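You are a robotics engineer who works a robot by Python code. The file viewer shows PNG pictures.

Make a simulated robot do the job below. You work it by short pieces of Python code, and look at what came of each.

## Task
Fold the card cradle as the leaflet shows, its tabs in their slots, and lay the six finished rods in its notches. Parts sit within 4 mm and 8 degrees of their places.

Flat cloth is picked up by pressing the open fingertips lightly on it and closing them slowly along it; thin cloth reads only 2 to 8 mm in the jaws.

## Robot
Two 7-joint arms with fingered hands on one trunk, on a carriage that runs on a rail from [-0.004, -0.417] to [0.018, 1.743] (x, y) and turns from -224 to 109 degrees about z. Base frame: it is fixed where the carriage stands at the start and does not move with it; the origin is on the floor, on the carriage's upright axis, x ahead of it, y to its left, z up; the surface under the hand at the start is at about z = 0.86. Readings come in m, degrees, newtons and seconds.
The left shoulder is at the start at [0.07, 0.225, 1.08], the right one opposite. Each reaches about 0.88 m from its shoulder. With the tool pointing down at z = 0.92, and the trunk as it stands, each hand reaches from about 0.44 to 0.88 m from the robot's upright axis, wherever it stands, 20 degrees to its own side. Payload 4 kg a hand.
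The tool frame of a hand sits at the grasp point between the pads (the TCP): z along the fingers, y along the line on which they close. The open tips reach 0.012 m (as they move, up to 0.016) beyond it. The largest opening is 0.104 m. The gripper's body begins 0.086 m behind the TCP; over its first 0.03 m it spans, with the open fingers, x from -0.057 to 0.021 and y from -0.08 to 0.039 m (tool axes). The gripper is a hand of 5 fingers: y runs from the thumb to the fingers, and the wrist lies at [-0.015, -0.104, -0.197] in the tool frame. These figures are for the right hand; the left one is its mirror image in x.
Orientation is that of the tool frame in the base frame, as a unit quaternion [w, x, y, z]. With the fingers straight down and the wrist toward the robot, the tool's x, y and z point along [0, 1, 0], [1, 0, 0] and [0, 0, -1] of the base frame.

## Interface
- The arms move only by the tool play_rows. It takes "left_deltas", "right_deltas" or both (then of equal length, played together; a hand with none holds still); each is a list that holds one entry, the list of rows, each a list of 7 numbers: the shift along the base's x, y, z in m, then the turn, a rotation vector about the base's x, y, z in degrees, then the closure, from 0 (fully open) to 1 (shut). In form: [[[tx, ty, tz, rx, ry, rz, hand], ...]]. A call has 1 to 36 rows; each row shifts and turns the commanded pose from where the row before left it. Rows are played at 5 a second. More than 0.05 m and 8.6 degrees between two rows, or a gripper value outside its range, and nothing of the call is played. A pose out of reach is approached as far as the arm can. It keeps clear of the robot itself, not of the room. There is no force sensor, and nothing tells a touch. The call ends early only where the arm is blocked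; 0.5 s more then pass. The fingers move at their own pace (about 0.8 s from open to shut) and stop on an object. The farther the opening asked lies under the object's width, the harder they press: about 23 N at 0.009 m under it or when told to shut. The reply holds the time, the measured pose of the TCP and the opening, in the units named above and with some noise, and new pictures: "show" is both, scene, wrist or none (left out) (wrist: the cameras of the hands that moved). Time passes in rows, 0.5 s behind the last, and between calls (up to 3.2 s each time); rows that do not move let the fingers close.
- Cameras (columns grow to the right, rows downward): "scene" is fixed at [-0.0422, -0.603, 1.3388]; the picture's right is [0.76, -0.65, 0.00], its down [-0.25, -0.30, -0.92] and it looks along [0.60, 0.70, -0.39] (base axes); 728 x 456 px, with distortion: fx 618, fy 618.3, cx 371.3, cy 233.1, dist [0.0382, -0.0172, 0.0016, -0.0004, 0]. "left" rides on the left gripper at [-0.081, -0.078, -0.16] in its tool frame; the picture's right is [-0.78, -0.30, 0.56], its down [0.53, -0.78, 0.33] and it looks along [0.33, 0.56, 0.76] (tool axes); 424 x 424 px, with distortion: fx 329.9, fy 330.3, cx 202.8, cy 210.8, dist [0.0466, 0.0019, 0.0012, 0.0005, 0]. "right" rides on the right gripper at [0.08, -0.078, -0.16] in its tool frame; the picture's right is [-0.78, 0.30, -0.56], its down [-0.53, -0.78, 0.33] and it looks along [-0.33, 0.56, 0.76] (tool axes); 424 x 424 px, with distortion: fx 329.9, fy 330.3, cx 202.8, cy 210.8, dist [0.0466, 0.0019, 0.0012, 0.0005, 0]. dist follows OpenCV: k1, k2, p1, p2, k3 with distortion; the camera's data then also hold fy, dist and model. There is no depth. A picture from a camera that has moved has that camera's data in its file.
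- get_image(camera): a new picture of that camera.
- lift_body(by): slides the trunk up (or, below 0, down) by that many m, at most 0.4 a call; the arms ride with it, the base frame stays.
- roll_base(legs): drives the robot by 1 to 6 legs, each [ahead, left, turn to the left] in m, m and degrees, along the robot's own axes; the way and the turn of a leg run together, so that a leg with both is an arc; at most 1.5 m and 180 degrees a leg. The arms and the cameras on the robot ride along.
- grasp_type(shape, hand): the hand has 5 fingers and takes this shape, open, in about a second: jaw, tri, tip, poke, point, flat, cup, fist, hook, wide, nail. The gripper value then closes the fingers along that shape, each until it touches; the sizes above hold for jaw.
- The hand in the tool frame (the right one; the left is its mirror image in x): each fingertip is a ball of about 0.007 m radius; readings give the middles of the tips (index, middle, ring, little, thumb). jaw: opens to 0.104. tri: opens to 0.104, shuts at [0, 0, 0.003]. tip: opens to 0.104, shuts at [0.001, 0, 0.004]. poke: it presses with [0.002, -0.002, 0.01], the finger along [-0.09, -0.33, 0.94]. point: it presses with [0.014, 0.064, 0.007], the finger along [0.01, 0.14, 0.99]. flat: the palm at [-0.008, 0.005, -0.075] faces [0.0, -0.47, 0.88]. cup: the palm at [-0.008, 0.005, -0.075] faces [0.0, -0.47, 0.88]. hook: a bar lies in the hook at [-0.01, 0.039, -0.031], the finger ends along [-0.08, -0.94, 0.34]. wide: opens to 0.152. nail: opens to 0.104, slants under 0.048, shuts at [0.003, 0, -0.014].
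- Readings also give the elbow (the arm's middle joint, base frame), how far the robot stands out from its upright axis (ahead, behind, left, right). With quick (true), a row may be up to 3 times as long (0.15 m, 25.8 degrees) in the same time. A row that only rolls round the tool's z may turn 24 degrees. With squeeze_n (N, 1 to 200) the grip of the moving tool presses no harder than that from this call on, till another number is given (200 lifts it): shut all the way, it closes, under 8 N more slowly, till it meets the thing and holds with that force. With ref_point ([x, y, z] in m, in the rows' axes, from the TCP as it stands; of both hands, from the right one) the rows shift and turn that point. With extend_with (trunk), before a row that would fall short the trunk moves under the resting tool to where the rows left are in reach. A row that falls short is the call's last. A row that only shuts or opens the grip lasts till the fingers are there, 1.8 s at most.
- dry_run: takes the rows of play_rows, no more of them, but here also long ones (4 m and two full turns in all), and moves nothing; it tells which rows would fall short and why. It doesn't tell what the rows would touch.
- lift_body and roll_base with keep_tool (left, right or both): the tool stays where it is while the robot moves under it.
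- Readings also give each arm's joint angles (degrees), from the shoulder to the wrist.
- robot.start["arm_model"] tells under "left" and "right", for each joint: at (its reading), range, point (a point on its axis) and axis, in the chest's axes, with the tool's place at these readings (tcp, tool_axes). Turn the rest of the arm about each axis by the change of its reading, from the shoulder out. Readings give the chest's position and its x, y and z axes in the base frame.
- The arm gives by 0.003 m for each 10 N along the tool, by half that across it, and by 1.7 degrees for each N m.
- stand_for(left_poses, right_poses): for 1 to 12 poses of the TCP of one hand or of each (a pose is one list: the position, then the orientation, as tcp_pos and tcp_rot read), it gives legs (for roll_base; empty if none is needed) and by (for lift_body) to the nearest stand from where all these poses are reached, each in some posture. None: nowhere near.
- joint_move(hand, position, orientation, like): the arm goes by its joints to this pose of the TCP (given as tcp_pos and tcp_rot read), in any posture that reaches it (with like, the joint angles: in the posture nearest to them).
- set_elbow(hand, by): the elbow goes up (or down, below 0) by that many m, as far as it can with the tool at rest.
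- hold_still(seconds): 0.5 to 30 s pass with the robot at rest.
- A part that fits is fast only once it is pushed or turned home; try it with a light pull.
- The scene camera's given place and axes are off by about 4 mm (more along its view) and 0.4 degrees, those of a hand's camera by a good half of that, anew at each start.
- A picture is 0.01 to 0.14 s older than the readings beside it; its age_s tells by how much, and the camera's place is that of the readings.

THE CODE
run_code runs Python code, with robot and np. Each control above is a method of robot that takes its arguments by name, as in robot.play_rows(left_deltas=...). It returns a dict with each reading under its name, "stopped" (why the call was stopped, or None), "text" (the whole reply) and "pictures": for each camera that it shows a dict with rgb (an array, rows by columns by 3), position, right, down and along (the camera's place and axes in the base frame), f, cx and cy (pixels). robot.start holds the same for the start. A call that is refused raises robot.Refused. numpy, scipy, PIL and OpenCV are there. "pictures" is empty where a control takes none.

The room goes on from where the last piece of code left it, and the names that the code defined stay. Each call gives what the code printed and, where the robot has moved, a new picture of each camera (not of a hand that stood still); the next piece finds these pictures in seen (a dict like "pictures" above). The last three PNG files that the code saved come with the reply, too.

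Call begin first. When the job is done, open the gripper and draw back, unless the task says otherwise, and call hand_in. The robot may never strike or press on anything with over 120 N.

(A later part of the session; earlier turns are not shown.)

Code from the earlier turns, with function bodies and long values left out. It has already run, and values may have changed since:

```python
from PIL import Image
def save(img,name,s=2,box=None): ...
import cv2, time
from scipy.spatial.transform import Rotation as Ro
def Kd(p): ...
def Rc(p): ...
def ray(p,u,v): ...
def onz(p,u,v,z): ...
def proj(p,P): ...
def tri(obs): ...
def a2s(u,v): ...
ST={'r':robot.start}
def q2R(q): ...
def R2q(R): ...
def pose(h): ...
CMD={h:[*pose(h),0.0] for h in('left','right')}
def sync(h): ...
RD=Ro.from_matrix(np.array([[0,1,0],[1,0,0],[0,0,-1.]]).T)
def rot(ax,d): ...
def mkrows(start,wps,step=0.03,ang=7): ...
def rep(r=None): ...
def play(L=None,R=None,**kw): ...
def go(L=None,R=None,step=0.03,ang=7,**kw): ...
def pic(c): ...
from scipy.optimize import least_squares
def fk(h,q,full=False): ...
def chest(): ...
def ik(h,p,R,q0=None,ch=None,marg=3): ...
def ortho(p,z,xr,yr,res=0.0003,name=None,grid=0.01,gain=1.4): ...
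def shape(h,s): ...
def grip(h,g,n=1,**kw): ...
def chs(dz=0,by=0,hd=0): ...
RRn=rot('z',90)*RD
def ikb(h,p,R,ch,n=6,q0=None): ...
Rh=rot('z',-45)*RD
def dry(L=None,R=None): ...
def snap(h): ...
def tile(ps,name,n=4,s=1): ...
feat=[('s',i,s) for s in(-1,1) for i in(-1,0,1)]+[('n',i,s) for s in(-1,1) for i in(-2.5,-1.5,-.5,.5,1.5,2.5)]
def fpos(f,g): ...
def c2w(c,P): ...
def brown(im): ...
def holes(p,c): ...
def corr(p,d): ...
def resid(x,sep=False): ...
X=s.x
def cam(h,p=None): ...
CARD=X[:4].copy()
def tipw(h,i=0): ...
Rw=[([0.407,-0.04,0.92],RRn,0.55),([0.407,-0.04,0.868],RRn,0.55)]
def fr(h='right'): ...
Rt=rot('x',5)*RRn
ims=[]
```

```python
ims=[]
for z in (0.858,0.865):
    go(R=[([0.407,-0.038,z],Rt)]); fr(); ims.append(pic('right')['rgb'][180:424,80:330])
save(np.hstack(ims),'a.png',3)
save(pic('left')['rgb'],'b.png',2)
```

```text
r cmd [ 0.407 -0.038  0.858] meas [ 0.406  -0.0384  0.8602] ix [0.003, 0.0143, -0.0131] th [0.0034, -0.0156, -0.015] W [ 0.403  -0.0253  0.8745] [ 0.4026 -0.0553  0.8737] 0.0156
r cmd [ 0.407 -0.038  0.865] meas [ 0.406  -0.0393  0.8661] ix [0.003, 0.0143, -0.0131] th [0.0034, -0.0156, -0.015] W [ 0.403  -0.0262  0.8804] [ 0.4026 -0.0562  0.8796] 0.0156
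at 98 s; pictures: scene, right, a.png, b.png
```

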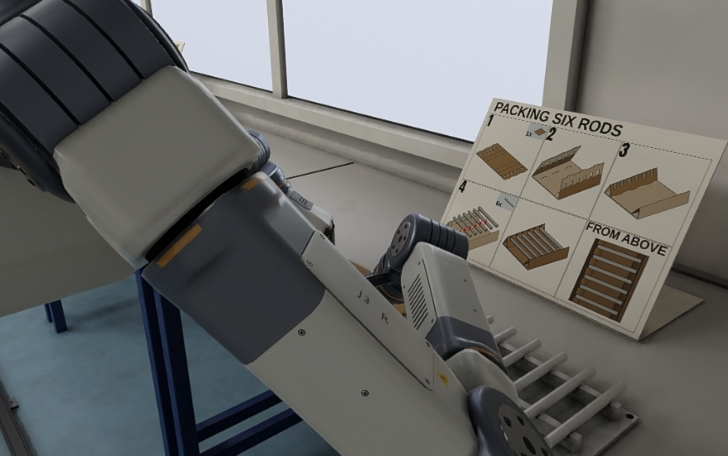

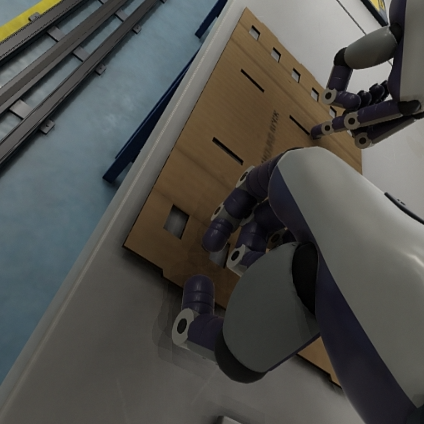

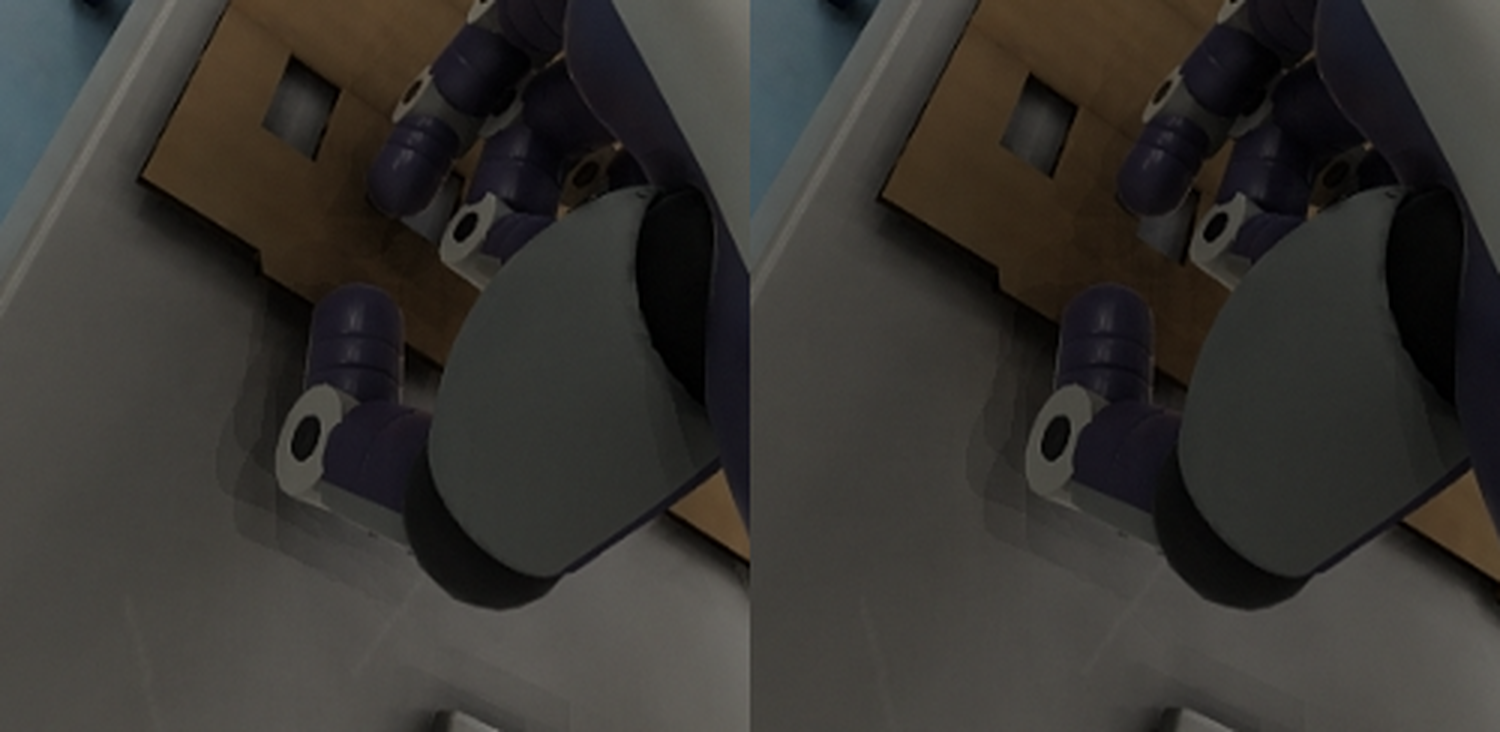

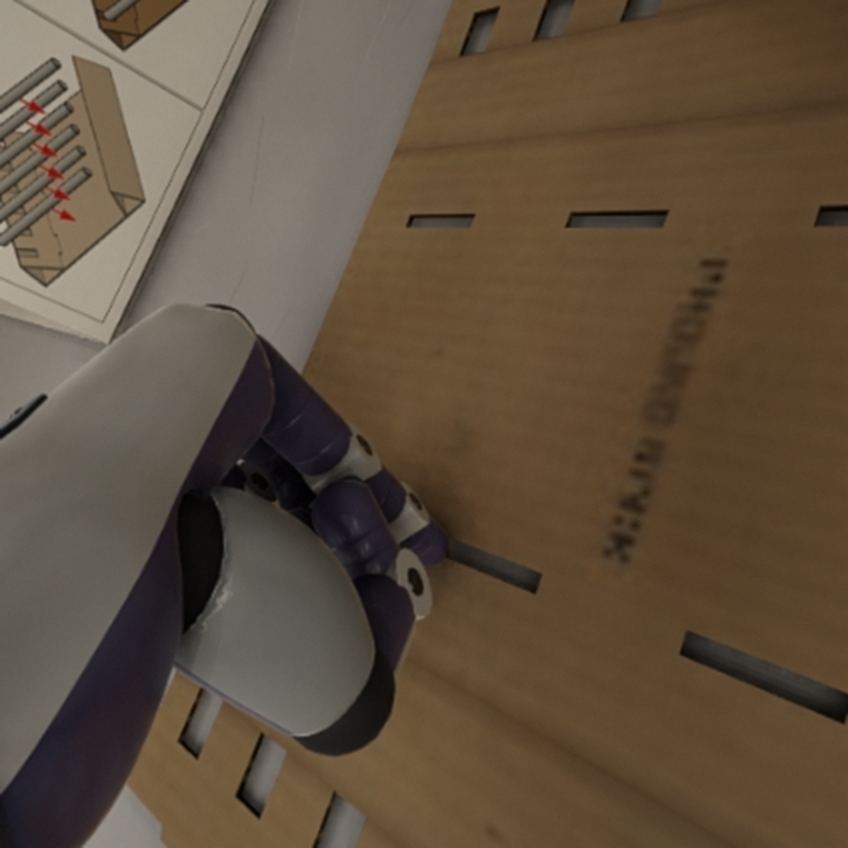

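```python
go(R=[([0.42,-0.04,0.90],RRn),([0.50,-0.06,0.97],RRn)],L=[([0.50,0.185,0.90],Rh),([0.50,0.27,0.97],rot('z',-80)*RD)],squeeze_n=200)
G=X[4:7].copy(); g0=G
def fitcard(ps,c=None,kinds='sn'):
    c=np.array(CARD if c is None else c,float)
    for it in range(2):
        ob=[(p,[o for o in holes(p,c) if feat[o[0]][0] in kinds]) for p in ps]; ob=[o for o in ob if o[1]]
        def f(x): return np.vstack([proj(p,[c2w([x[0],x[1],c[2],x[2]],fpos(feat[j],G)) for j,_ in o])-np.array([uv for _,uv in o]) for p,o in ob]).ravel()
        s=least_squares(f,c[[0,1,3]],x_scale=[1e-3,1e-3,1],loss='soft_l1'); c[[0,1,3]]=s.x
    print('card',c,[len(o[1]) for o in ob],'rms',s.fun.std().round(2)); return c
CARD[2]=0.8636
CARD=fitcard([cam('left'),cam('right')],CARD+[-0.004,0.006,0,-2])
def flapR(side,phi,psi):  # side -1: right, +1: left ; index on the inner face
    f=np.radians(phi);s=np.radians(psi)
    d=np.array([0,side*np.cos(f),np.sin(f)]);n=np.array([0,-side*np.sin(f),np.cos(f)])
    z=np.cos(s)*np.array([1,0,0])-np.sin(s)*d
    return Ro.from_matrix(np.array([np.cross(n,z),n,z]).T)
def flapP(side,A,B,r,x=0.34,yc=0.1225):
    a=np.radians(A);f=np.radians(A+B)
    return np.array([x,yc+side*(0.09+0.043*np.cos(a)+r*np.cos(f)),0.8623+0.043*np.sin(a)+r*np.sin(f)])
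path=[(0,0),(30,0),(60,0),(90,0),(113,0),(113,30),(113,60),(113,90),(113,120),(113,135)]
for dz,by in[(0.2,0.0),(0.2,0.25),(0.3,0.25),(0.3,0.1)]:
    q=ST['r']['right_joint angles']; print(dz,by)
    for A,B in path:
        q,e=ik('right',flapP(-1,A,B,0.028),flapR(-1,A+B,0),q,chs(dz,by)); print('  ',A,B,round(e,1),q.round(),(fk('right',q,True)[2][3]+chs(dz,by)[0]).round(2))
```

```text
card [ 0.4808  0.1226  0.8636 -2.2307] [2, 5] rms 0.81
0.2 0.0
   0 0 0.0 [ -7.  14. -64.  73.  46.  93. -50.] [ 0.04 -0.29  0.95]
   30 0 0.0 [-14.  22. -57.  92.  36.  68. -74.] [ 0.   -0.34  0.97]
   60 0 0.0 [ -21.   24.  -50.  108.   33.   38. -101.] [-0.03 -0.35  0.98]
   90 0 0.0 [ -33.   11.  -39.  118.   25.    5. -127.] [-0.1  -0.28  0.99]
   113 0 0.0 [ -39.   -3.  -37.  120.   -4.  -13. -129.] [-0.13 -0.2   1.01]
   113 30 0.0 [ -42.  -13.  -41.  119.  -39.  -29. -131.] [-0.14 -0.14  1.02]
   113 60 0.0 [ -41.  -20.  -45.  110.  -71.  -43. -132.] [-0.12 -0.1   1.03]
   113 90 0.0 [ -31.  -19.  -50.   96.  -88.  -64. -135.] [-0.08 -0.1   1.  ]
   113 120 0.0 [ -23.  -19.  -52.   82. -100.  -81. -145.] [-0.04 -0.1   0.99]
   113 135 0.0 [ -21.  -20.  -51.   75. -106.  -87. -151.] [-0.03 -0.09  0.98]
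0.2 0.25
   0 0 0.0 [-23.  35. -36.  80.  44.  91. -22.] [-0.02 -0.16  1.01]
   30 0 0.0 [-30.  44. -30.  92.  34.  77. -45.] [-0.04 -0.2   1.05]
   60 0 0.0 [-41.  50. -20. 108.  25.  56. -66.] [-0.06 -0.23  1.1 ]
   90 0 0.0 [-48.  47. -11. 122.  17.  27. -86.] [-0.09 -0.22  1.11]
   113 0 0.0 [-49.  41. -11. 131.   5.   3. -97.] [-0.11 -0.19  1.09]
   113 30 0.0 [ -45.   33.  -17.  137.  -13.  -25. -111.] [-0.12 -0.16  1.07]
   113 60 0.0 [ -40.   25.  -27.  136.  -35.  -47. -126.] [-0.12 -0.11  1.03]
   113 90 0.0 [ -36.   18.  -35.  128.  -59.  -61. -139.] [-0.11 -0.07  1.01]
   113 120 0.0 [ -33.   14.  -38.  117.  -80.  -70. -148.] [-0.09 -0.05  0.99]
   113 135 0.0 [ -31.   14.  -38.  111.  -89.  -74. -153.] [-0.09 -0.04  0.99]
0.3 0.25
   0 0 0.0 [ -9.  20. -39.  41.  41. 105.  -8.] [ 0.04 -0.08  1.06]
   30 0 0.0 [-17.  33. -37.  64.  29.  90. -38.] [-0.   -0.15  1.1 ]
   60 0 0.0 [-27.  41. -32.  84.  20.  67. -63.] [-0.03 -0.19  1.14]
   90 0 0.0 [-35.  44. -26. 102.  16.  39. -88.] [-0.06 -0.2   1.16]
   113 0 0.0 [ -39.   37.  -21.  111.    9.   15. -104.] [-0.09 -0.17  1.15]
   113 30 0.0 [ -41.   26.  -18.  118.  -16.  -10. -112.] [-0.12 -0.12  1.14]
   113 60 0.0 [ -40.   17.  -23.  117.  -43.  -29. -121.] [-0.12 -0.07  1.12]
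   113 90 0.0 [ -37.    8.  -26.  108.  -70.  -43. -127.] [-0.12 -0.02  1.1 ]
   113 120 0.0 [ -33.    2.  -26.   95.  -95.  -55. -132.] [-0.1   0.02  1.09]
   113 135 0.0 [ -31.    1.  -26.   88. -105.  -62. -135.] [-0.09  0.03  1.08]
0.3 0.1
   0 0 0.0 [  1.  13. -75.  42.  62. 112. -30.] [ 0.08 -0.18  1.05]
   30 0 0.0 [  2.  29. -81.  68.  54.  94. -66.] [ 0.09 -0.27  1.07]
   60 0 0.0 [ -4.  38. -72.  88.  48.  66. -95.] [ 0.06 -0.32  1.1 ]
   90 0 0.0 [ -18.   36.  -53.  103.   48.   33. -127.] [-0.   -0.31  1.1 ]
   113 0 0.0 [ -33.   17.  -33.  109.   35.    5. -148.] [-0.09 -0.22  1.1 ]
   113 30 0.0 [ -40.   -0.  -26.  112.  -19.  -15. -135.] [-0.13 -0.11  1.11]
   113 60 0.0 [ -42.  -13.  -26.  106.  -61.  -24. -131.] [-0.13 -0.04  1.12]
   113 90 0.0 [ -39.  -20.  -26.   94.  -98.  -38. -123.] [-0.11 -0.    1.12]
   113 120 0.0 [ -31.  -20.  -27.   78. -116.  -58. -127.] [-0.08 -0.    1.1 ]
   113 135 0.0 [ -27.  -20.  -26.   70. -123.  -68. -131.] [-0.06 -0.    1.09]
at 100 s; pictures: scene, right, left
```

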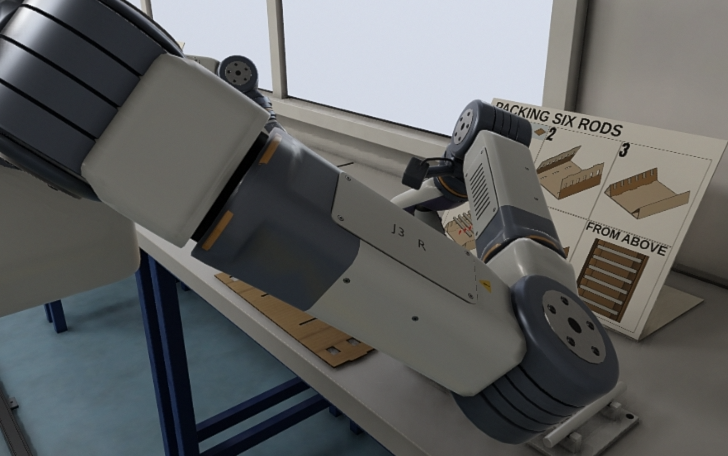

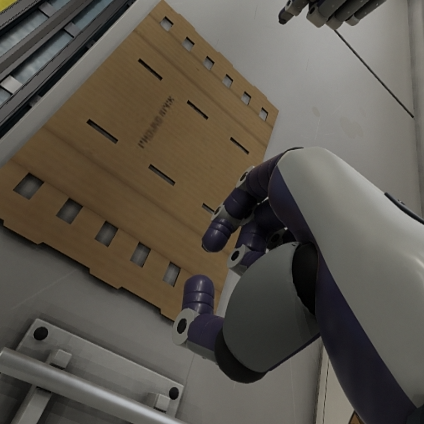

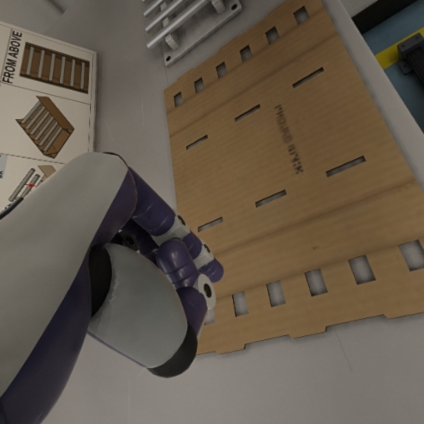

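```python
TH=0.0025; W=0.043; F=0.043; HB=0.09; HL=0.11
def panel(side,A,B):
    a=np.radians(A);f=np.radians(A+B)
    o=np.array([0,side*HB,-TH/2]); dw=np.array([0,side*np.cos(a),np.sin(a)]); df=np.array([0,side*np.cos(f),np.sin(f)])
    nw=np.array([0,-side*np.sin(a),np.cos(a)]); nf=np.array([0,-side*np.sin(f),np.cos(f)])
    return o,dw,df,nw,nf
EX=np.array([1.,0,0])
def wire(c,ang):
    L=[np.array([[-HL,-HB,0],[HL,-HB,0],[HL,HB,0],[-HL,HB,0],[-HL,-HB,0]])]
    for s,(A,B) in zip((-1,1),ang):
        o,dw,df,nw,nf=panel(s,A,B); b=o+W*dw
        L.append(np.array([o-HL*EX,b-HL*EX,b+HL*EX,o+HL*EX]))
        e=[(-HL,0),(-HL,F)]
        for u in(-.07,0,.07):
            e+=[(u-.0145,F),(u-.013,F+.003),(u+.013,F+.003),(u+.0145,F)]
            L.append(np.array([[u+a,s*(0.0565+d),0] for a,d in[(-.0157,-.003),(.0157,-.003),(.0157,.003),(-.0157,.003),(-.0157,-.003)]]))
        e+=[(HL,F),(HL,0)]
        L.append(np.array([b+u*EX+r*df for u,r in e]))
        for i in np.arange(-2.5,3): L.append(np.array([b+(i*.035+a)*EX+r*df for a,r in[(-.0065,0),(.0065,0),(.0065,.02),(-.0065,.02),(-.0065,0)]]))
    return [c2w(c,l) for l in L]
def over(p,c=None,ang=None,s=2.5,gain=1.5,box=None,lines=None):
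    im=cv2.resize(np.clip(p['rgb']*float(gain),0,255).astype('u1'),None,fx=s,fy=s,interpolation=cv2.INTER_CUBIC)
    for l in (lines if lines is not None else wire(CARD if c is None else c,ANG if ang is None else ang)):
        l=np.vstack([np.linspace(l[i],l[i+1],6) for i in range(len(l)-1)])
        Q=(l-p['position'])@Rc(p); ok=(Q[:,2]>0.02)&(np.hypot(Q[:,0],Q[:,1])<1.3*Q[:,2])
        uv=(proj(p,l)+0.5)*s-0.5
        for i in range(len(l)-1):
            if ok[i] and ok[i+1]: cv2.line(im,tuple((uv[i]*16).astype(int).tolist()),tuple((uv[i+1]*16).astype(int).tolist()),(0,255,0),1,cv2.LINE_AA,4)
    if box: im=im[int(box[1]*s):int(box[3]*s),int(box[0]*s):int(box[2]*s)]
    return im
ANG=[[0,0],[0,0]]
pl,pr=cam('left'),cam('right')
CARD=fitcard([pl,pr],CARD); CARD=fitcard([pl,pr],CARD)
Image.fromarray(np.hstack([over(pl,s=2),over(pr,s=2)])).save('a.png')
```

```text
card [ 0.4808  0.1228  0.8636 -2.094 ] [12, 15] rms 0.7
card [ 0.4808  0.1228  0.8636 -2.0906] [13, 15] rms 0.69
at 100 s; pictures: a.png
```

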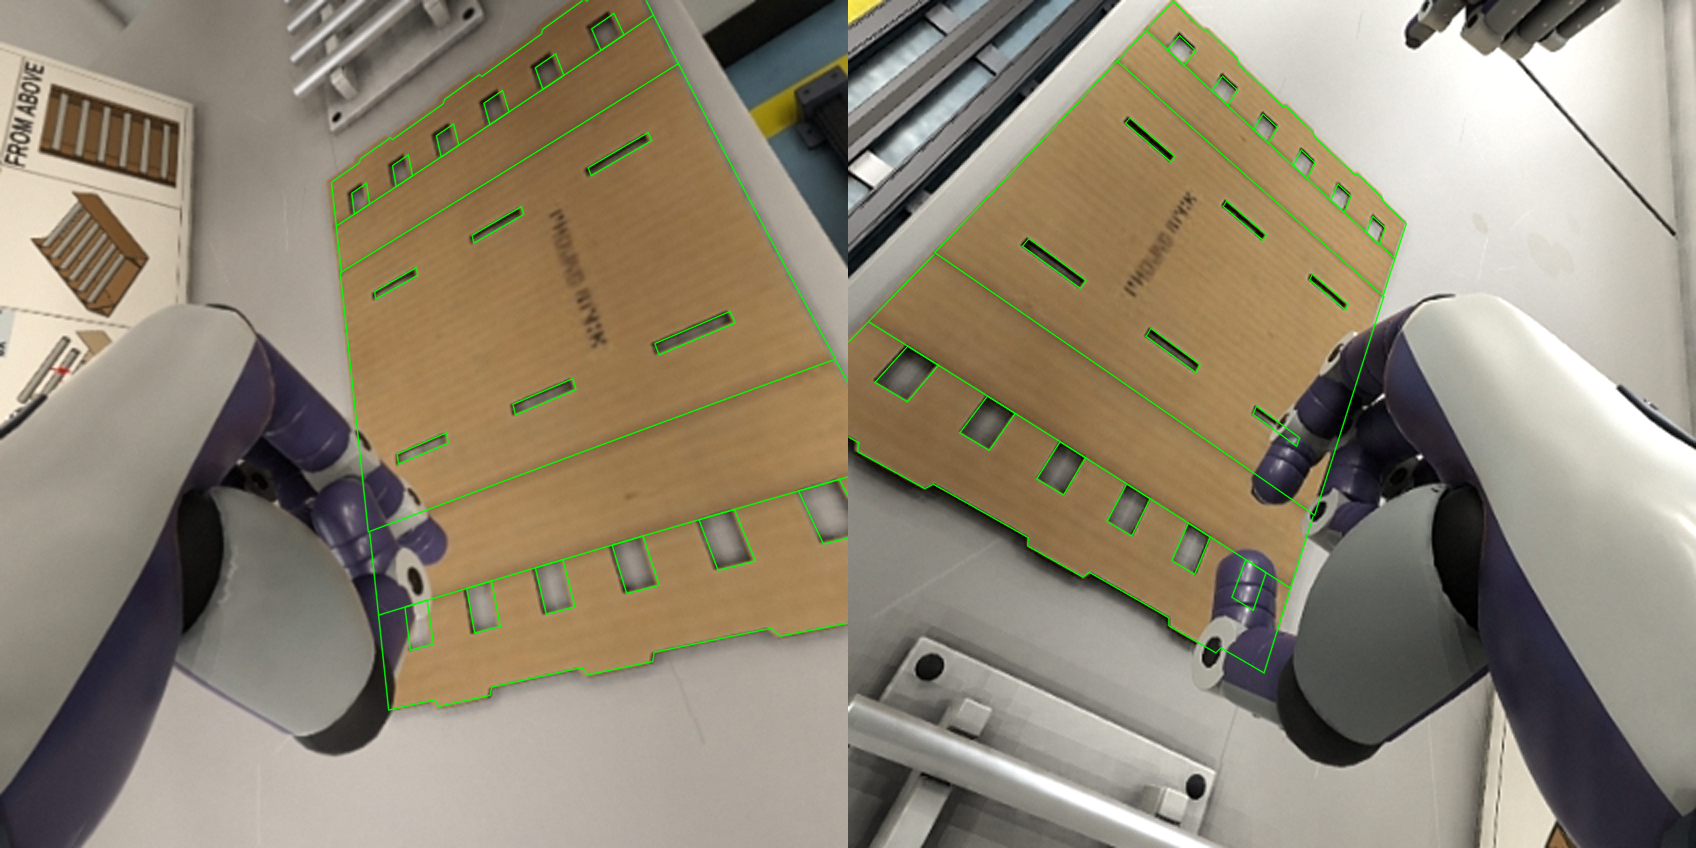

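```python
ortho(pr,0.861,(0.32,0.40),(-0.05,0.35),res=0.0003,name='a.png')
shape('right','poke')
RhL=rot('z',-70)*RD; RhR=rot('z',70)*RD
PK={'left':np.array([-0.0024,0,0.003]),'right':np.array([0.0024,0,0.003])}
def tcp_for(h,tip,R,off=None): return np.array(tip)-R.apply(PK[h] if off is None else off)
tl=c2w(CARD,[0.035,0.075,0.007]); tr=c2w(CARD,[0.035,-0.075,0.007])
up=np.array([0,0,1.])
Lw=[(tcp_for('left',tl+0.015*up,RhL),RhL)];Rw=[(tcp_for('right',tr+0.015*up,RhR),RhR)]
dry(L=Lw,R=Rw)
go(L=Lw,R=Rw); rep()
go(L=[(tcp_for('left',tl-0.003*up,RhL),RhL)],R=[(tcp_for('right',tr-0.003*up,RhR),RhR)],step=0.005); fr('left');fr('right')
```

```text
every row is in reach
left fingertips at the last pose, as now bent (base frame): [[0.518, 0.194, 0.887], [0.526, 0.203, 0.937], [0.54, 0.211, 0.945], [0.551, 0.217, 0.952], [0.513, 0.197, 0.931]]
right fingertips at the last pose, as now bent (base frame): [[0.514, 0.05, 0.884], [0.522, 0.038, 0.931], [0.536, 0.029, 0.94], [0.547, 0.024, 0.946], [0.506, 0.048, 0.929]]
left [0.5206 0.1977 0.8887] err mm [-0.2  0.4  0.1] deg [-0.3 -0.1  0.1] w 0.0001 J [61.9, 54.9, -84.8, 94.9, 97.3, -42.5, -42.0]
right [0.5126 0.0464 0.8897] err mm [-2.7  0.6  1.1] deg [-0.2 -0.3 -0.1] w 0.0 J [40.8, 16.6, -55.6, 91.0, 52.5, -66.1, -16.7]
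t 104.1 stopped None
l cmd [0.5208 0.1973 0.8706] meas [0.5187 0.1947 0.873 ] ix [-0.0022, 0.0004, 0.0023] th [-0.0055, -0.0028, -0.0408] W [0.5168 0.1935 0.8707] [0.5125 0.1958 0.9138] 0.0001
r cmd [0.5153 0.0458 0.8706] meas [0.5142 0.0456 0.8745] ix [0.001, -0.0005, 0.0033] th [0.005, -0.0031, -0.041] W [0.5131 0.0455 0.8712] [0.5081 0.0443 0.9154] 0.0
at 105 s; pictures: scene, right, left, a.png
```

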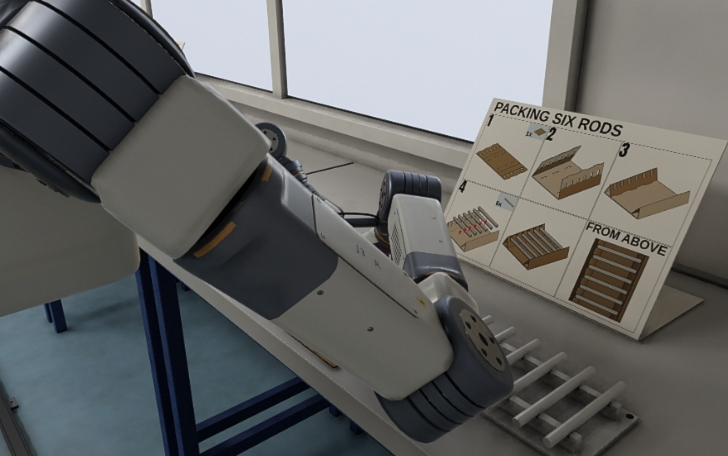

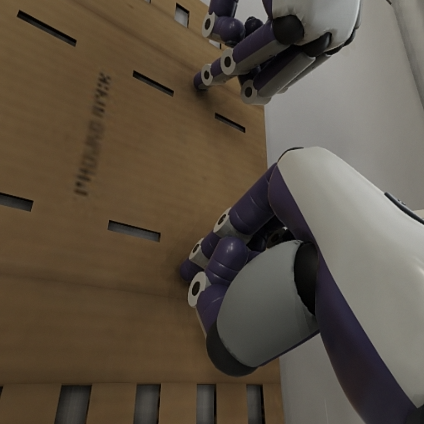

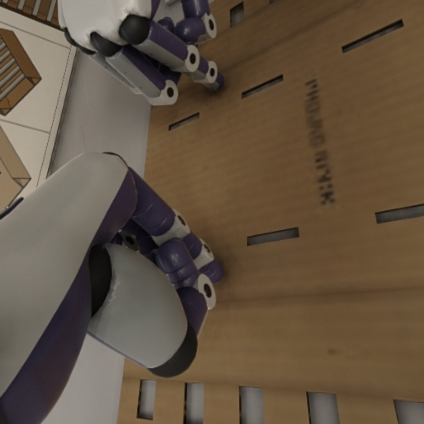

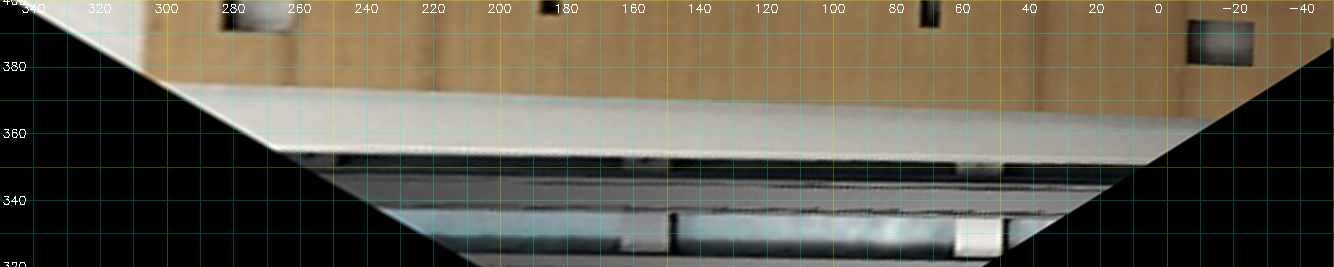

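```python
dl=np.array([-0.046,0,0]);dr=np.array([-0.042,0,0])
go(L=[(CMD['left'][0]+dl,None)],R=[(CMD['right'][0]+dr,None)],step=0.004); fr('left');fr('right')
go(L=[(CMD['left'][0]+0.02*up,None),([0.48,0.27,0.96],rot('z',-80)*RD)],R=[(CMD['right'][0]+0.02*up,None),([0.46,-0.06,0.97],RRn)])
pl,pr=cam('left'),cam('right')
CARD=fitcard([pl,pr],[0.438,0.1228,0.8636,-0.6]); CARD=fitcard([pl,pr],CARD)
Image.fromarray(np.hstack([over(pl,s=2),over(pr,s=2)])).save('a.png')
```

```text
l cmd [0.4748 0.1973 0.8706] meas [0.4741 0.196  0.8726] ix [-0.003, -0.0037, 0.001] th [-0.0055, -0.0028, -0.0408] W [0.47   0.1984 0.8716] [0.4678 0.197  0.9134] 0.0001
r cmd [0.4733 0.0458 0.8706] meas [0.4732 0.0446 0.8744] ix [0.0024, 0.0015, 0.0027] th [0.005, -0.0031, -0.041] W [0.4715 0.0468 0.8717] [0.4672 0.0434 0.9154] 0.0
card [ 0.4472  0.1231  0.8636 -1.0413] [12, 14] rms 0.52
card [ 0.4472  0.123   0.8636 -1.0377] [13, 14] rms 0.54
at 110 s; pictures: scene, right, left, a.png
```

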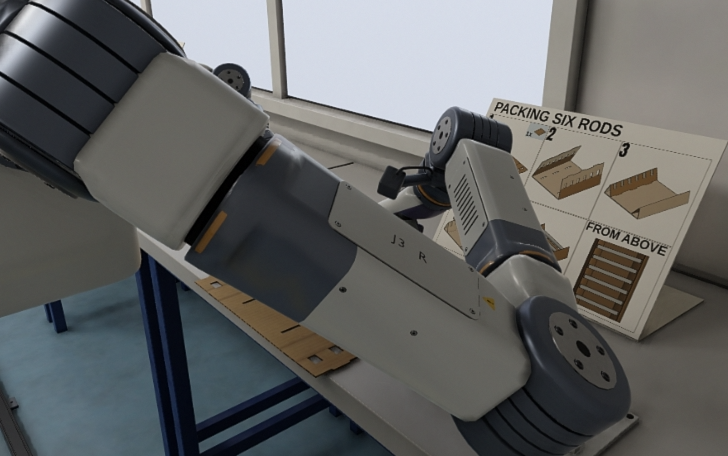

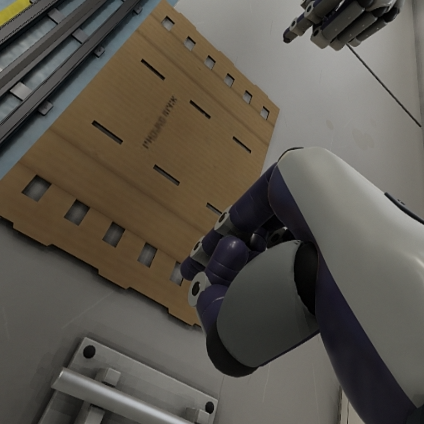

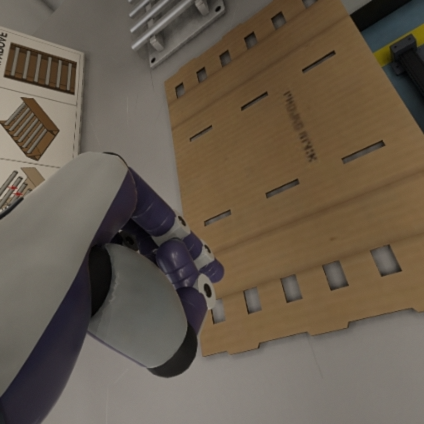

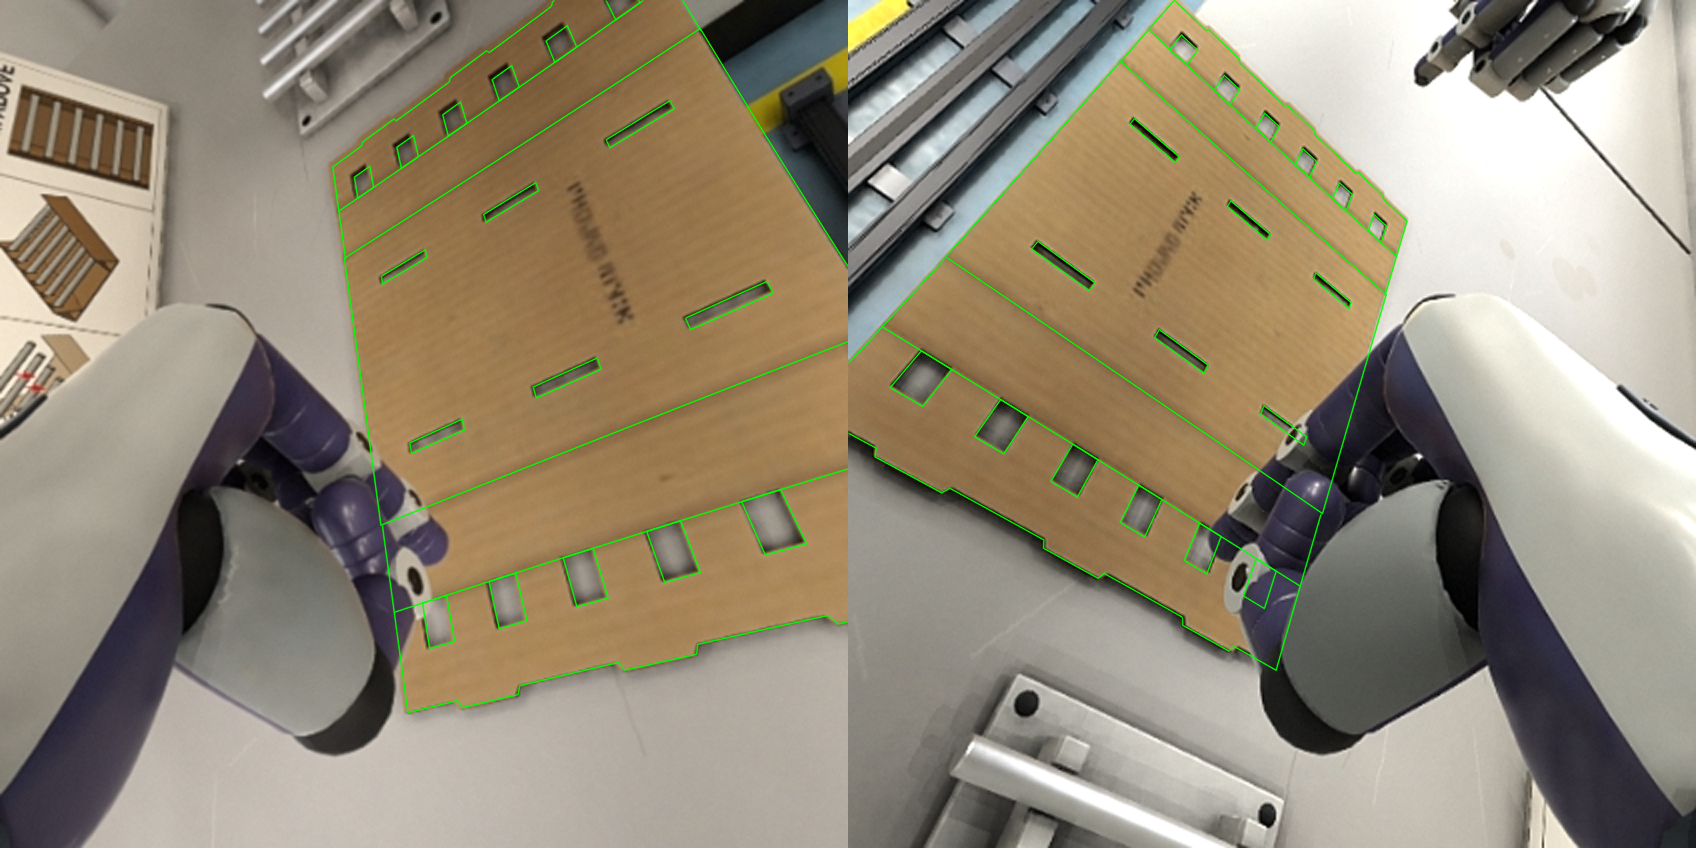

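```python
def drag(dl,dr,u=0.035,v=0.075,press=0.003,vr=None):
    tl=c2w(CARD,[u,v,0.007]); tr=c2w(CARD,[u,-v if vr is None else vr,0.007])
    go(L=[(tcp_for('left',tl+0.015*up,RhL),RhL)],R=[(tcp_for('right',tr+0.015*up,RhR),RhR)])
    go(L=[(tcp_for('left',tl-press*up,RhL),RhL)],R=[(tcp_for('right',tr-press*up,RhR),RhR)],step=0.005)
    go(L=[(CMD['left'][0]+dl,None)],R=[(CMD['right'][0]+dr,None)],step=0.004); fr('left');fr('right')
    go(L=[(CMD['left'][0]+0.02*up,None)],R=[(CMD['right'][0]+0.02*up,None)])
drag(np.array([-0.018,0,0]),np.array([-0.017,0,0]))
go(L=[([0.48,0.27,0.96],rot('z',-80)*RD)],R=[([0.46,-0.06,0.97],RRn)])
pl,pr=cam('left'),cam('right')
CARD=fitcard([pl,pr],[0.436,0.1228,0.8636,-0.8]); CARD=fitcard([pl,pr],CARD)
```

```text
l cmd [0.4678 0.1982 0.8706] meas [0.4663 0.1951 0.8739] ix [-0.0023, -0.0011, 0.0031] th [-0.0055, -0.0028, -0.0408] W [0.4638 0.1953 0.8708] [0.4601 0.1961 0.9147] 0.0001
r cmd [0.4661 0.0466 0.8706] meas [0.467  0.0457 0.8744] ix [0.0028, -0.0004, 0.0029] th [0.005, -0.0031, -0.041] W [0.4642 0.0463 0.8715] [0.461  0.0443 0.9154] 0.0
card [ 0.4307  0.1247  0.8636 -1.4521] [14, 11] rms 0.52
card [ 0.4307  0.1247  0.8636 -1.4507] [14, 11] rms 0.52
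at 116 s; pictures: scene, right
```

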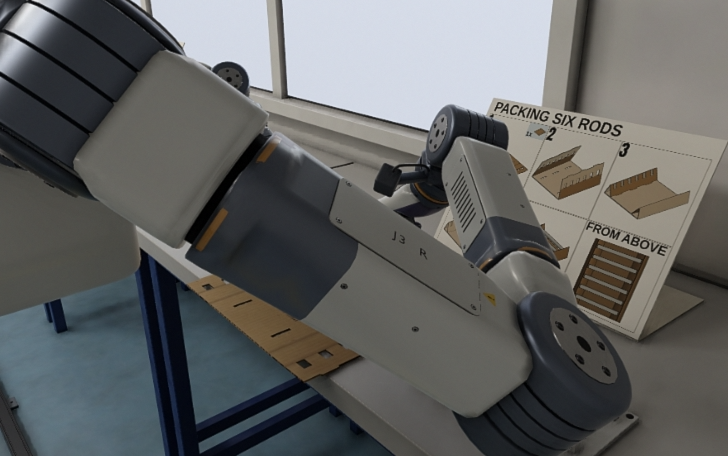

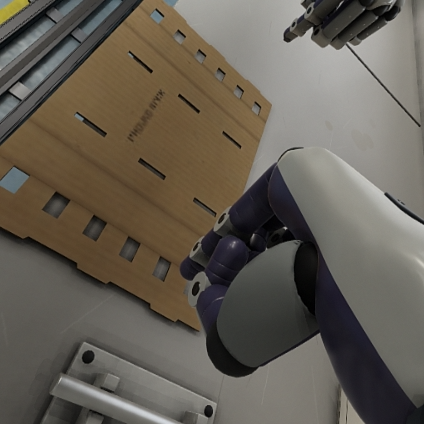

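```python
go(L=[([0.50,0.12,1.02],rot('z',-50)*RD)],R=[([0.46,-0.25,1.02],rot('z',70)*RD)])
def roll(legs,**kw):
    r=robot.roll_base(legs=legs,**kw); ST['r']=r; sync('left'); sync('right'); print(r['robot x, y, heading'],r['chest position'],r['stopped']); return r
roll([[0.0025,0.25,0]])
shape('left','tip'); shape('right','tip')
rep()
PO={'right':np.array([0.001,-0.002,0.004]),'left':np.array([-0.001,-0.002,0.004])}
HS={-1:'right',1:'left'}
def pinch(side,A,B,r=0.027,u=-0.097,psi=0,dphi=0,c=None,dn=0):
    c=CARD if c is None else c
    o,dw,df,nw,nf=panel(side,A,B)
    P=c2w(c,o+W*dw+r*df+u*EX+dn*nf); R=rot('z',c[3])*flapR(side,A+B+dphi,psi)
    return P-R.apply(PO[HS[side]]),R
p,R=pinch(-1,0,0,u=-0.14)
print(p,ik('right',p,R,[-23,35,-36,80,44,91,-22]))
Rw=[([0.33,-0.10,1.0],rot('y',-45)*RD),([0.28,-0.06,0.93],R),(p,R)]
dry(R=Rw)
```

```text
[0.004, 0.2432, 0.2] [0.0027, 0.2452, 1.281] None
left [0.5001 0.3629 1.0207] err mm [ 0.1 -1.1 -1.6] deg [0. 0. 0.] w 0.0943 J [75.0, 53.3, -83.2, 117.6, 69.4, -53.5, 17.1]
right [ 0.4623 -0.0041  1.0191] err mm [ 0.6 -1.6 -1. ] deg [ 0.1 -0.1 -0. ] w 0.0951 J [32.8, 63.1, -31.4, 113.8, 91.7, -71.6, -35.1]
t 122.7 stopped None
[ 0.2827 -0.0326  0.8644] (array([-27.8887,  36.1039, -40.4076,  81.9859,  44.4844,  97.7097, -26.8779]), np.float64(1.673262545744261e-05))
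every row is in reach
right fingertips at the last pose, as now bent (base frame): [[0.286, -0.034, 0.922], [0.236, -0.042, 0.859], [0.228, -0.058, 0.856], [0.222, -0.069, 0.855], [0.286, -0.034, 0.805]]
at 123 s; pictures: scene, right, left
```

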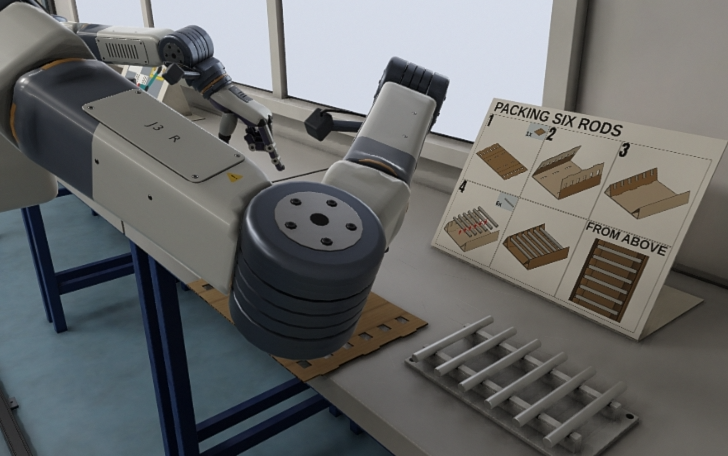

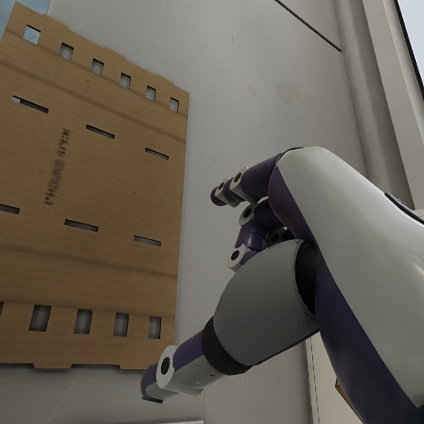

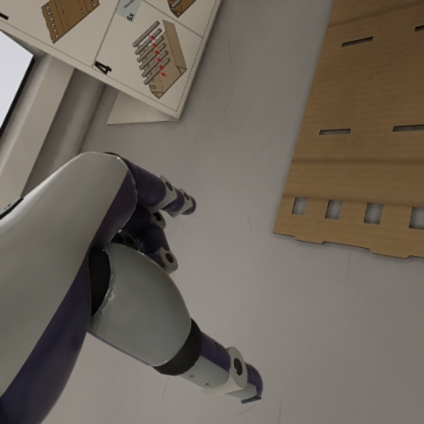

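```python
pl,pr=cam('left'),cam('right'); CARD=fitcard([pl,pr],CARD)
Rw=[([0.33,-0.10,1.0],rot('y',-45)*RD,0.6),([0.28,-0.06,0.93],R),(p,R)]
full=Rw+[pinch(-1,A,B) for A,B in path]
dry(R=full)
```

```text
card [ 0.4299  0.1245  0.8636 -1.4304] [5, 15] rms 0.5
every row is in reach
right fingertips at the last pose, as now bent (base frame): [[0.329, 0.007, 0.853], [0.281, 0.069, 0.868], [0.274, 0.078, 0.854], [0.268, 0.084, 0.845], [0.331, 0.117, 0.897]]
at 128 s; pictures: scene
```

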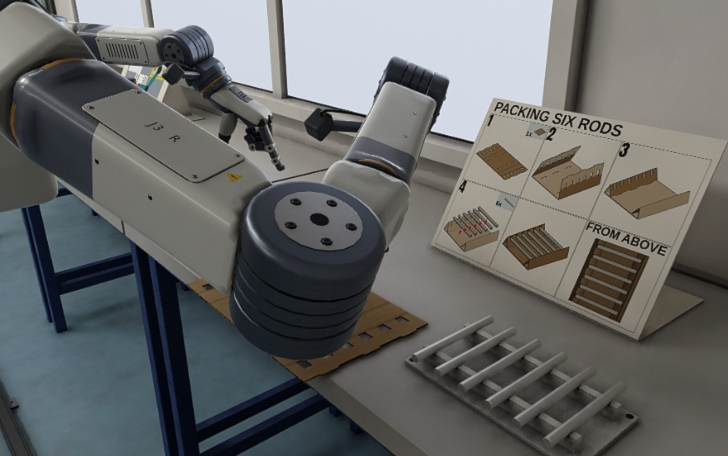

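```python
p,R=pinch(-1,0,0,u=-0.14)
go(R=[([0.33,-0.10,1.0],rot('y',-45)*RD,0.6),([0.28,-0.06,0.93],R),(p,R)]); rep()
RH={'left':rot('z',-40)*RD,'right':rot('z',40)*RD}
def holdpose(h,u=0.015,v=0.04,dz=0):
    s=1 if h=='left' else -1
    return c2w(CARD,[u,s*v,0.007+0.0027+dz]),RH[h]
go(L=[holdpose('left',dz=0.02)]); go(L=[holdpose('left',dz=-0.005)],step=0.005); fr('left')
pl,pr=cam('left'),cam('right')
Image.fromarray(np.hstack([over(pl,s=2),over(pr,s=2)])).save('a.png')
```

```text
left [0.5002 0.3629 1.0208] err mm [ 0.2 -1.1 -1.5] deg [0. 0. 0.] w 0.0943 J [75.0, 53.4, -83.2, 117.6, 69.4, -53.4, 17.1]
right [ 0.2837 -0.032   0.8646] err mm [1.7 0.8 0.3] deg [ 0.1 -0.2  0.1] w 0.0415 J [-10.7, 44.9, -70.8, 81.7, -119.8, -110.9, 142.8]
t 135.2 stopped None
l cmd [0.4459 0.1641 0.8683] meas [0.4453 0.1655 0.87  ] ix [0.0001, 0.0575, 0.0025] th [-0.0002, -0.0601, 0.0003] W [0.4895 0.1287 0.8677] [0.399  0.2038 0.8695] 0.0979
at 140 s; pictures: scene, right, left, a.png
```

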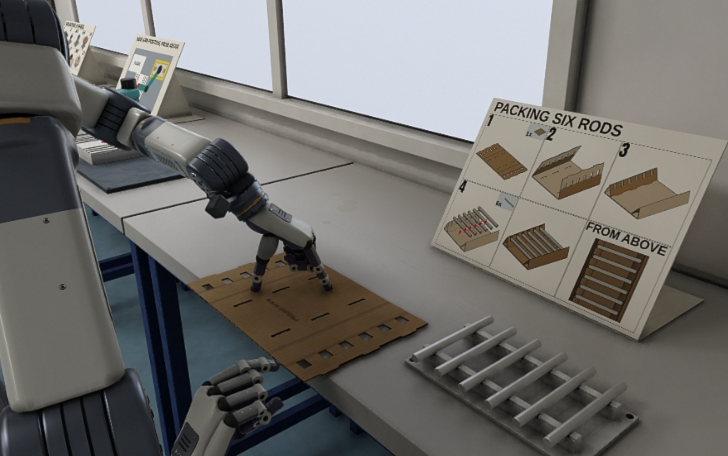

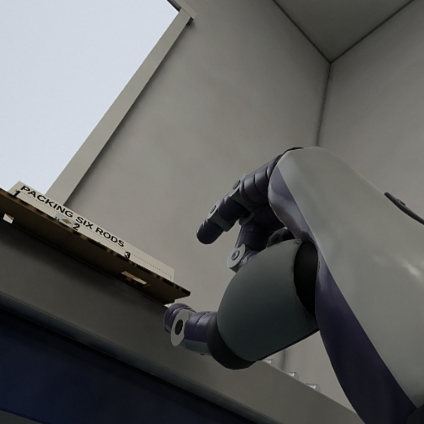

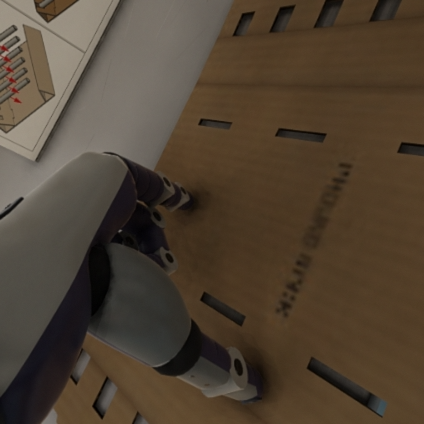

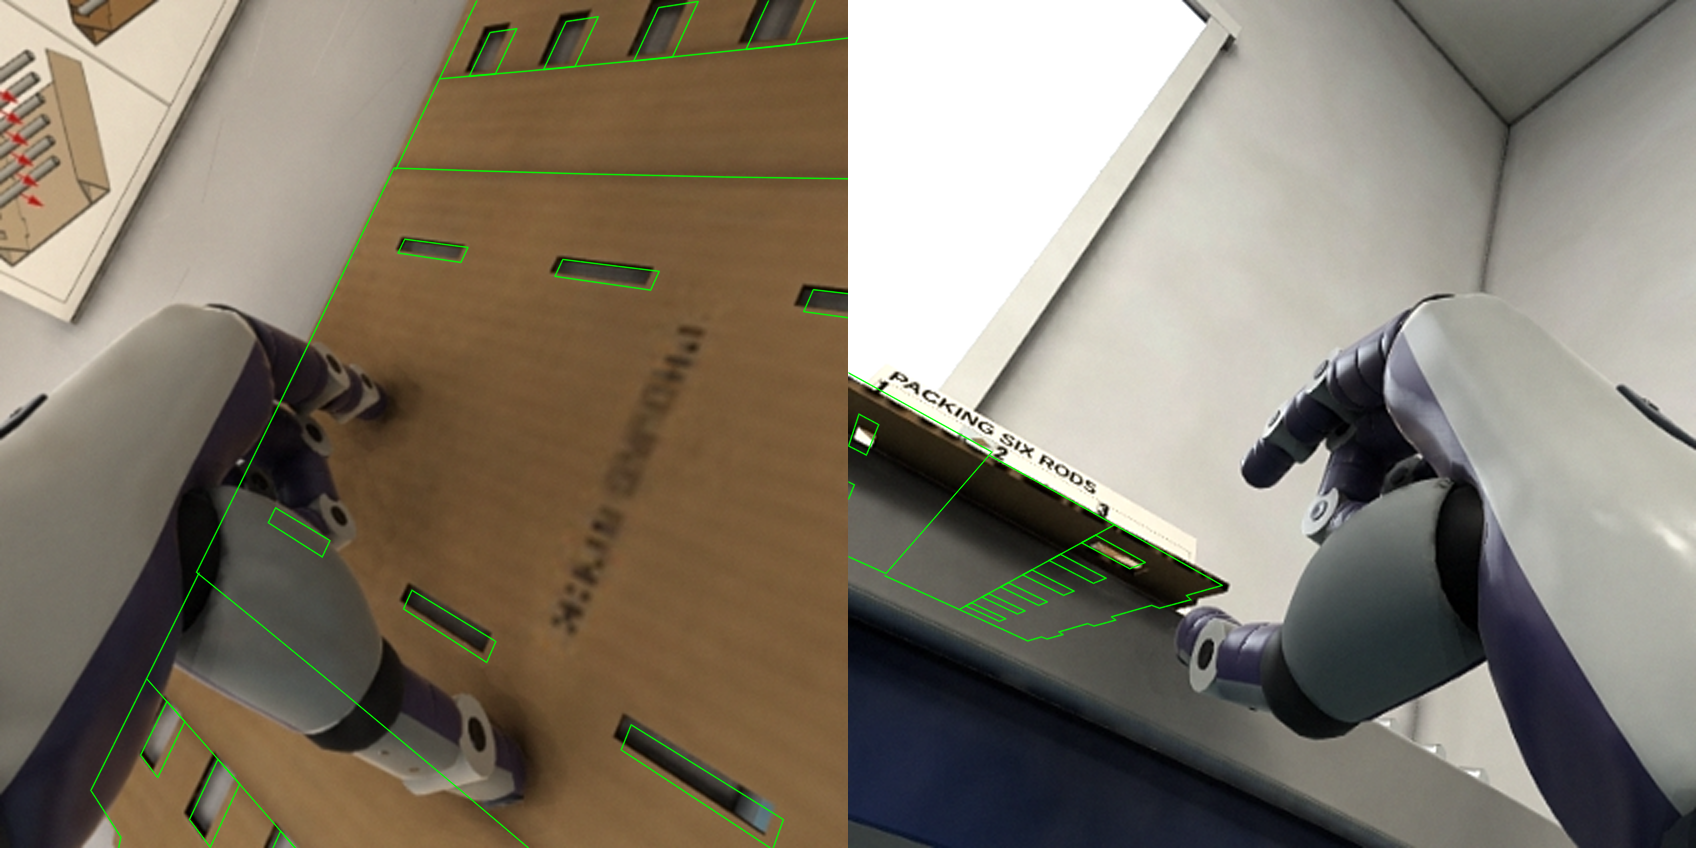

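```python
dry(R=[pinch(-1,A,B) for A,B in [(0,0),(20,5),(40,10),(60,10),(80,10),(100,10),(115,10),(130,10)]])
q=ST['r']['right_joint angles']
for A,B in path:
    q,e=ik('right',*pinch(-1,A,B),q); print('  ',A,B,round(e,1),q.round(),(fk('right',q,True)[2][3]+chest()[0]).round(2))
```

```text
every row is in reach
right fingertips at the last pose, as now bent (base frame): [[0.333, 0.104, 0.889], [0.282, 0.091, 0.919], [0.274, 0.102, 0.932], [0.268, 0.111, 0.94], [0.332, 0.068, 0.932]]
   0 0 0.0 [  -8.   44.  -68.   81. -118. -106.  145.] [ 0.05 -0.2   1.03]
   30 0 0.0 [  -2.   57.  -78.   94. -123.  -96.  114.] [ 0.07 -0.26  1.08]
   60 0 0.0 [   3.   68.  -85.  109. -122.  -78.   84.] [ 0.08 -0.29  1.14]
   90 0 0.0 [   4.   72.  -84.  124. -109.  -56.   48.] [ 0.08 -0.3   1.16]
   113 0 0.0 [  2.  70. -80. 132. -85. -46.   6.] [ 0.08 -0.29  1.14]
   113 30 0.0 [ -0.  62. -77. 137. -53. -56. -49.] [ 0.08 -0.27  1.1 ]
   113 60 0.0 [  0.  50. -77. 136. -43. -78. -86.] [ 0.08 -0.23  1.05]
   113 90 0.0 [  -5.   38.  -73.  127.  -50.  -94. -115.] [ 0.06 -0.17  1.  ]
   113 120 0.0 [  -7.   31.  -71.  116.  -64. -103. -138.] [ 0.04 -0.14  0.98]
   113 135 0.0 [  -8.   29.  -70.  110.  -71. -106. -148.] [ 0.04 -0.13  0.98]
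at 140 s; pictures: scene
```

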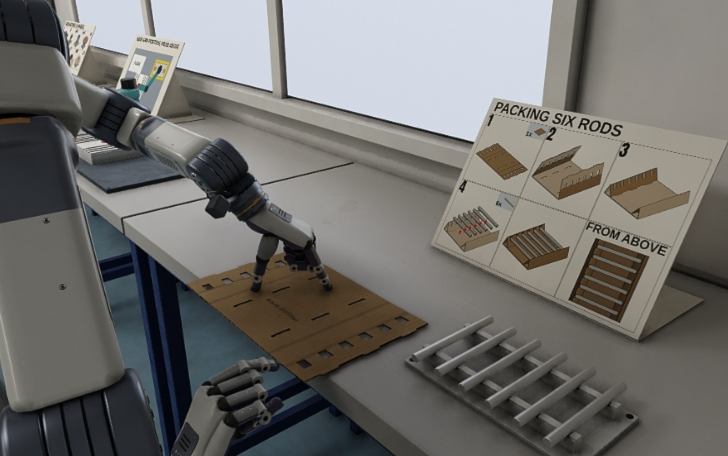

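```python
go(R=[pinch(-1,0,0)],step=0.01); fr()
grip('right',0.85,1,squeeze_n=12); fr()
grip('right',1.0,2); fr()
def sview(name='a.png',box=(170,220,470,420),s=4,wirem=False):
    p=cam('scene'); im=over(p,s=s,box=box,gain=1.2,lines=None if wirem else []); Image.fromarray(im).save(name); return p
sview()
Image.fromarray(over(cam('right'),lines=[])).save('b.png')
```

```text
r cmd [ 0.325  -0.0339  0.8643] meas [ 0.3247 -0.0357  0.8624] ix [0.0002, 0.0285, 0.004] th [0.0007, -0.0281, 0.0034] W [ 0.3286 -0.0356  0.8909] [ 0.3282 -0.0351  0.8343] 0.0415
r cmd [ 0.325  -0.0339  0.8643] meas [ 0.3248 -0.0356  0.8624] ix [0.0, 0.0139, 0.0042] th [0.0, -0.0157, 0.0027] W [ 0.329  -0.0357  0.8763] [ 0.3275 -0.0357  0.8467] 0.014
r cmd [ 0.325  -0.0339  0.8643] meas [ 0.3251 -0.0354  0.8624] ix [0.0009, 0.006, 0.0031] th [0.0003, -0.0078, 0.0032] W [ 0.3282 -0.0346  0.8684] [ 0.3283 -0.0352  0.8546] 0.0008
at 147 s; pictures: scene, right, left, a.png, b.png
```

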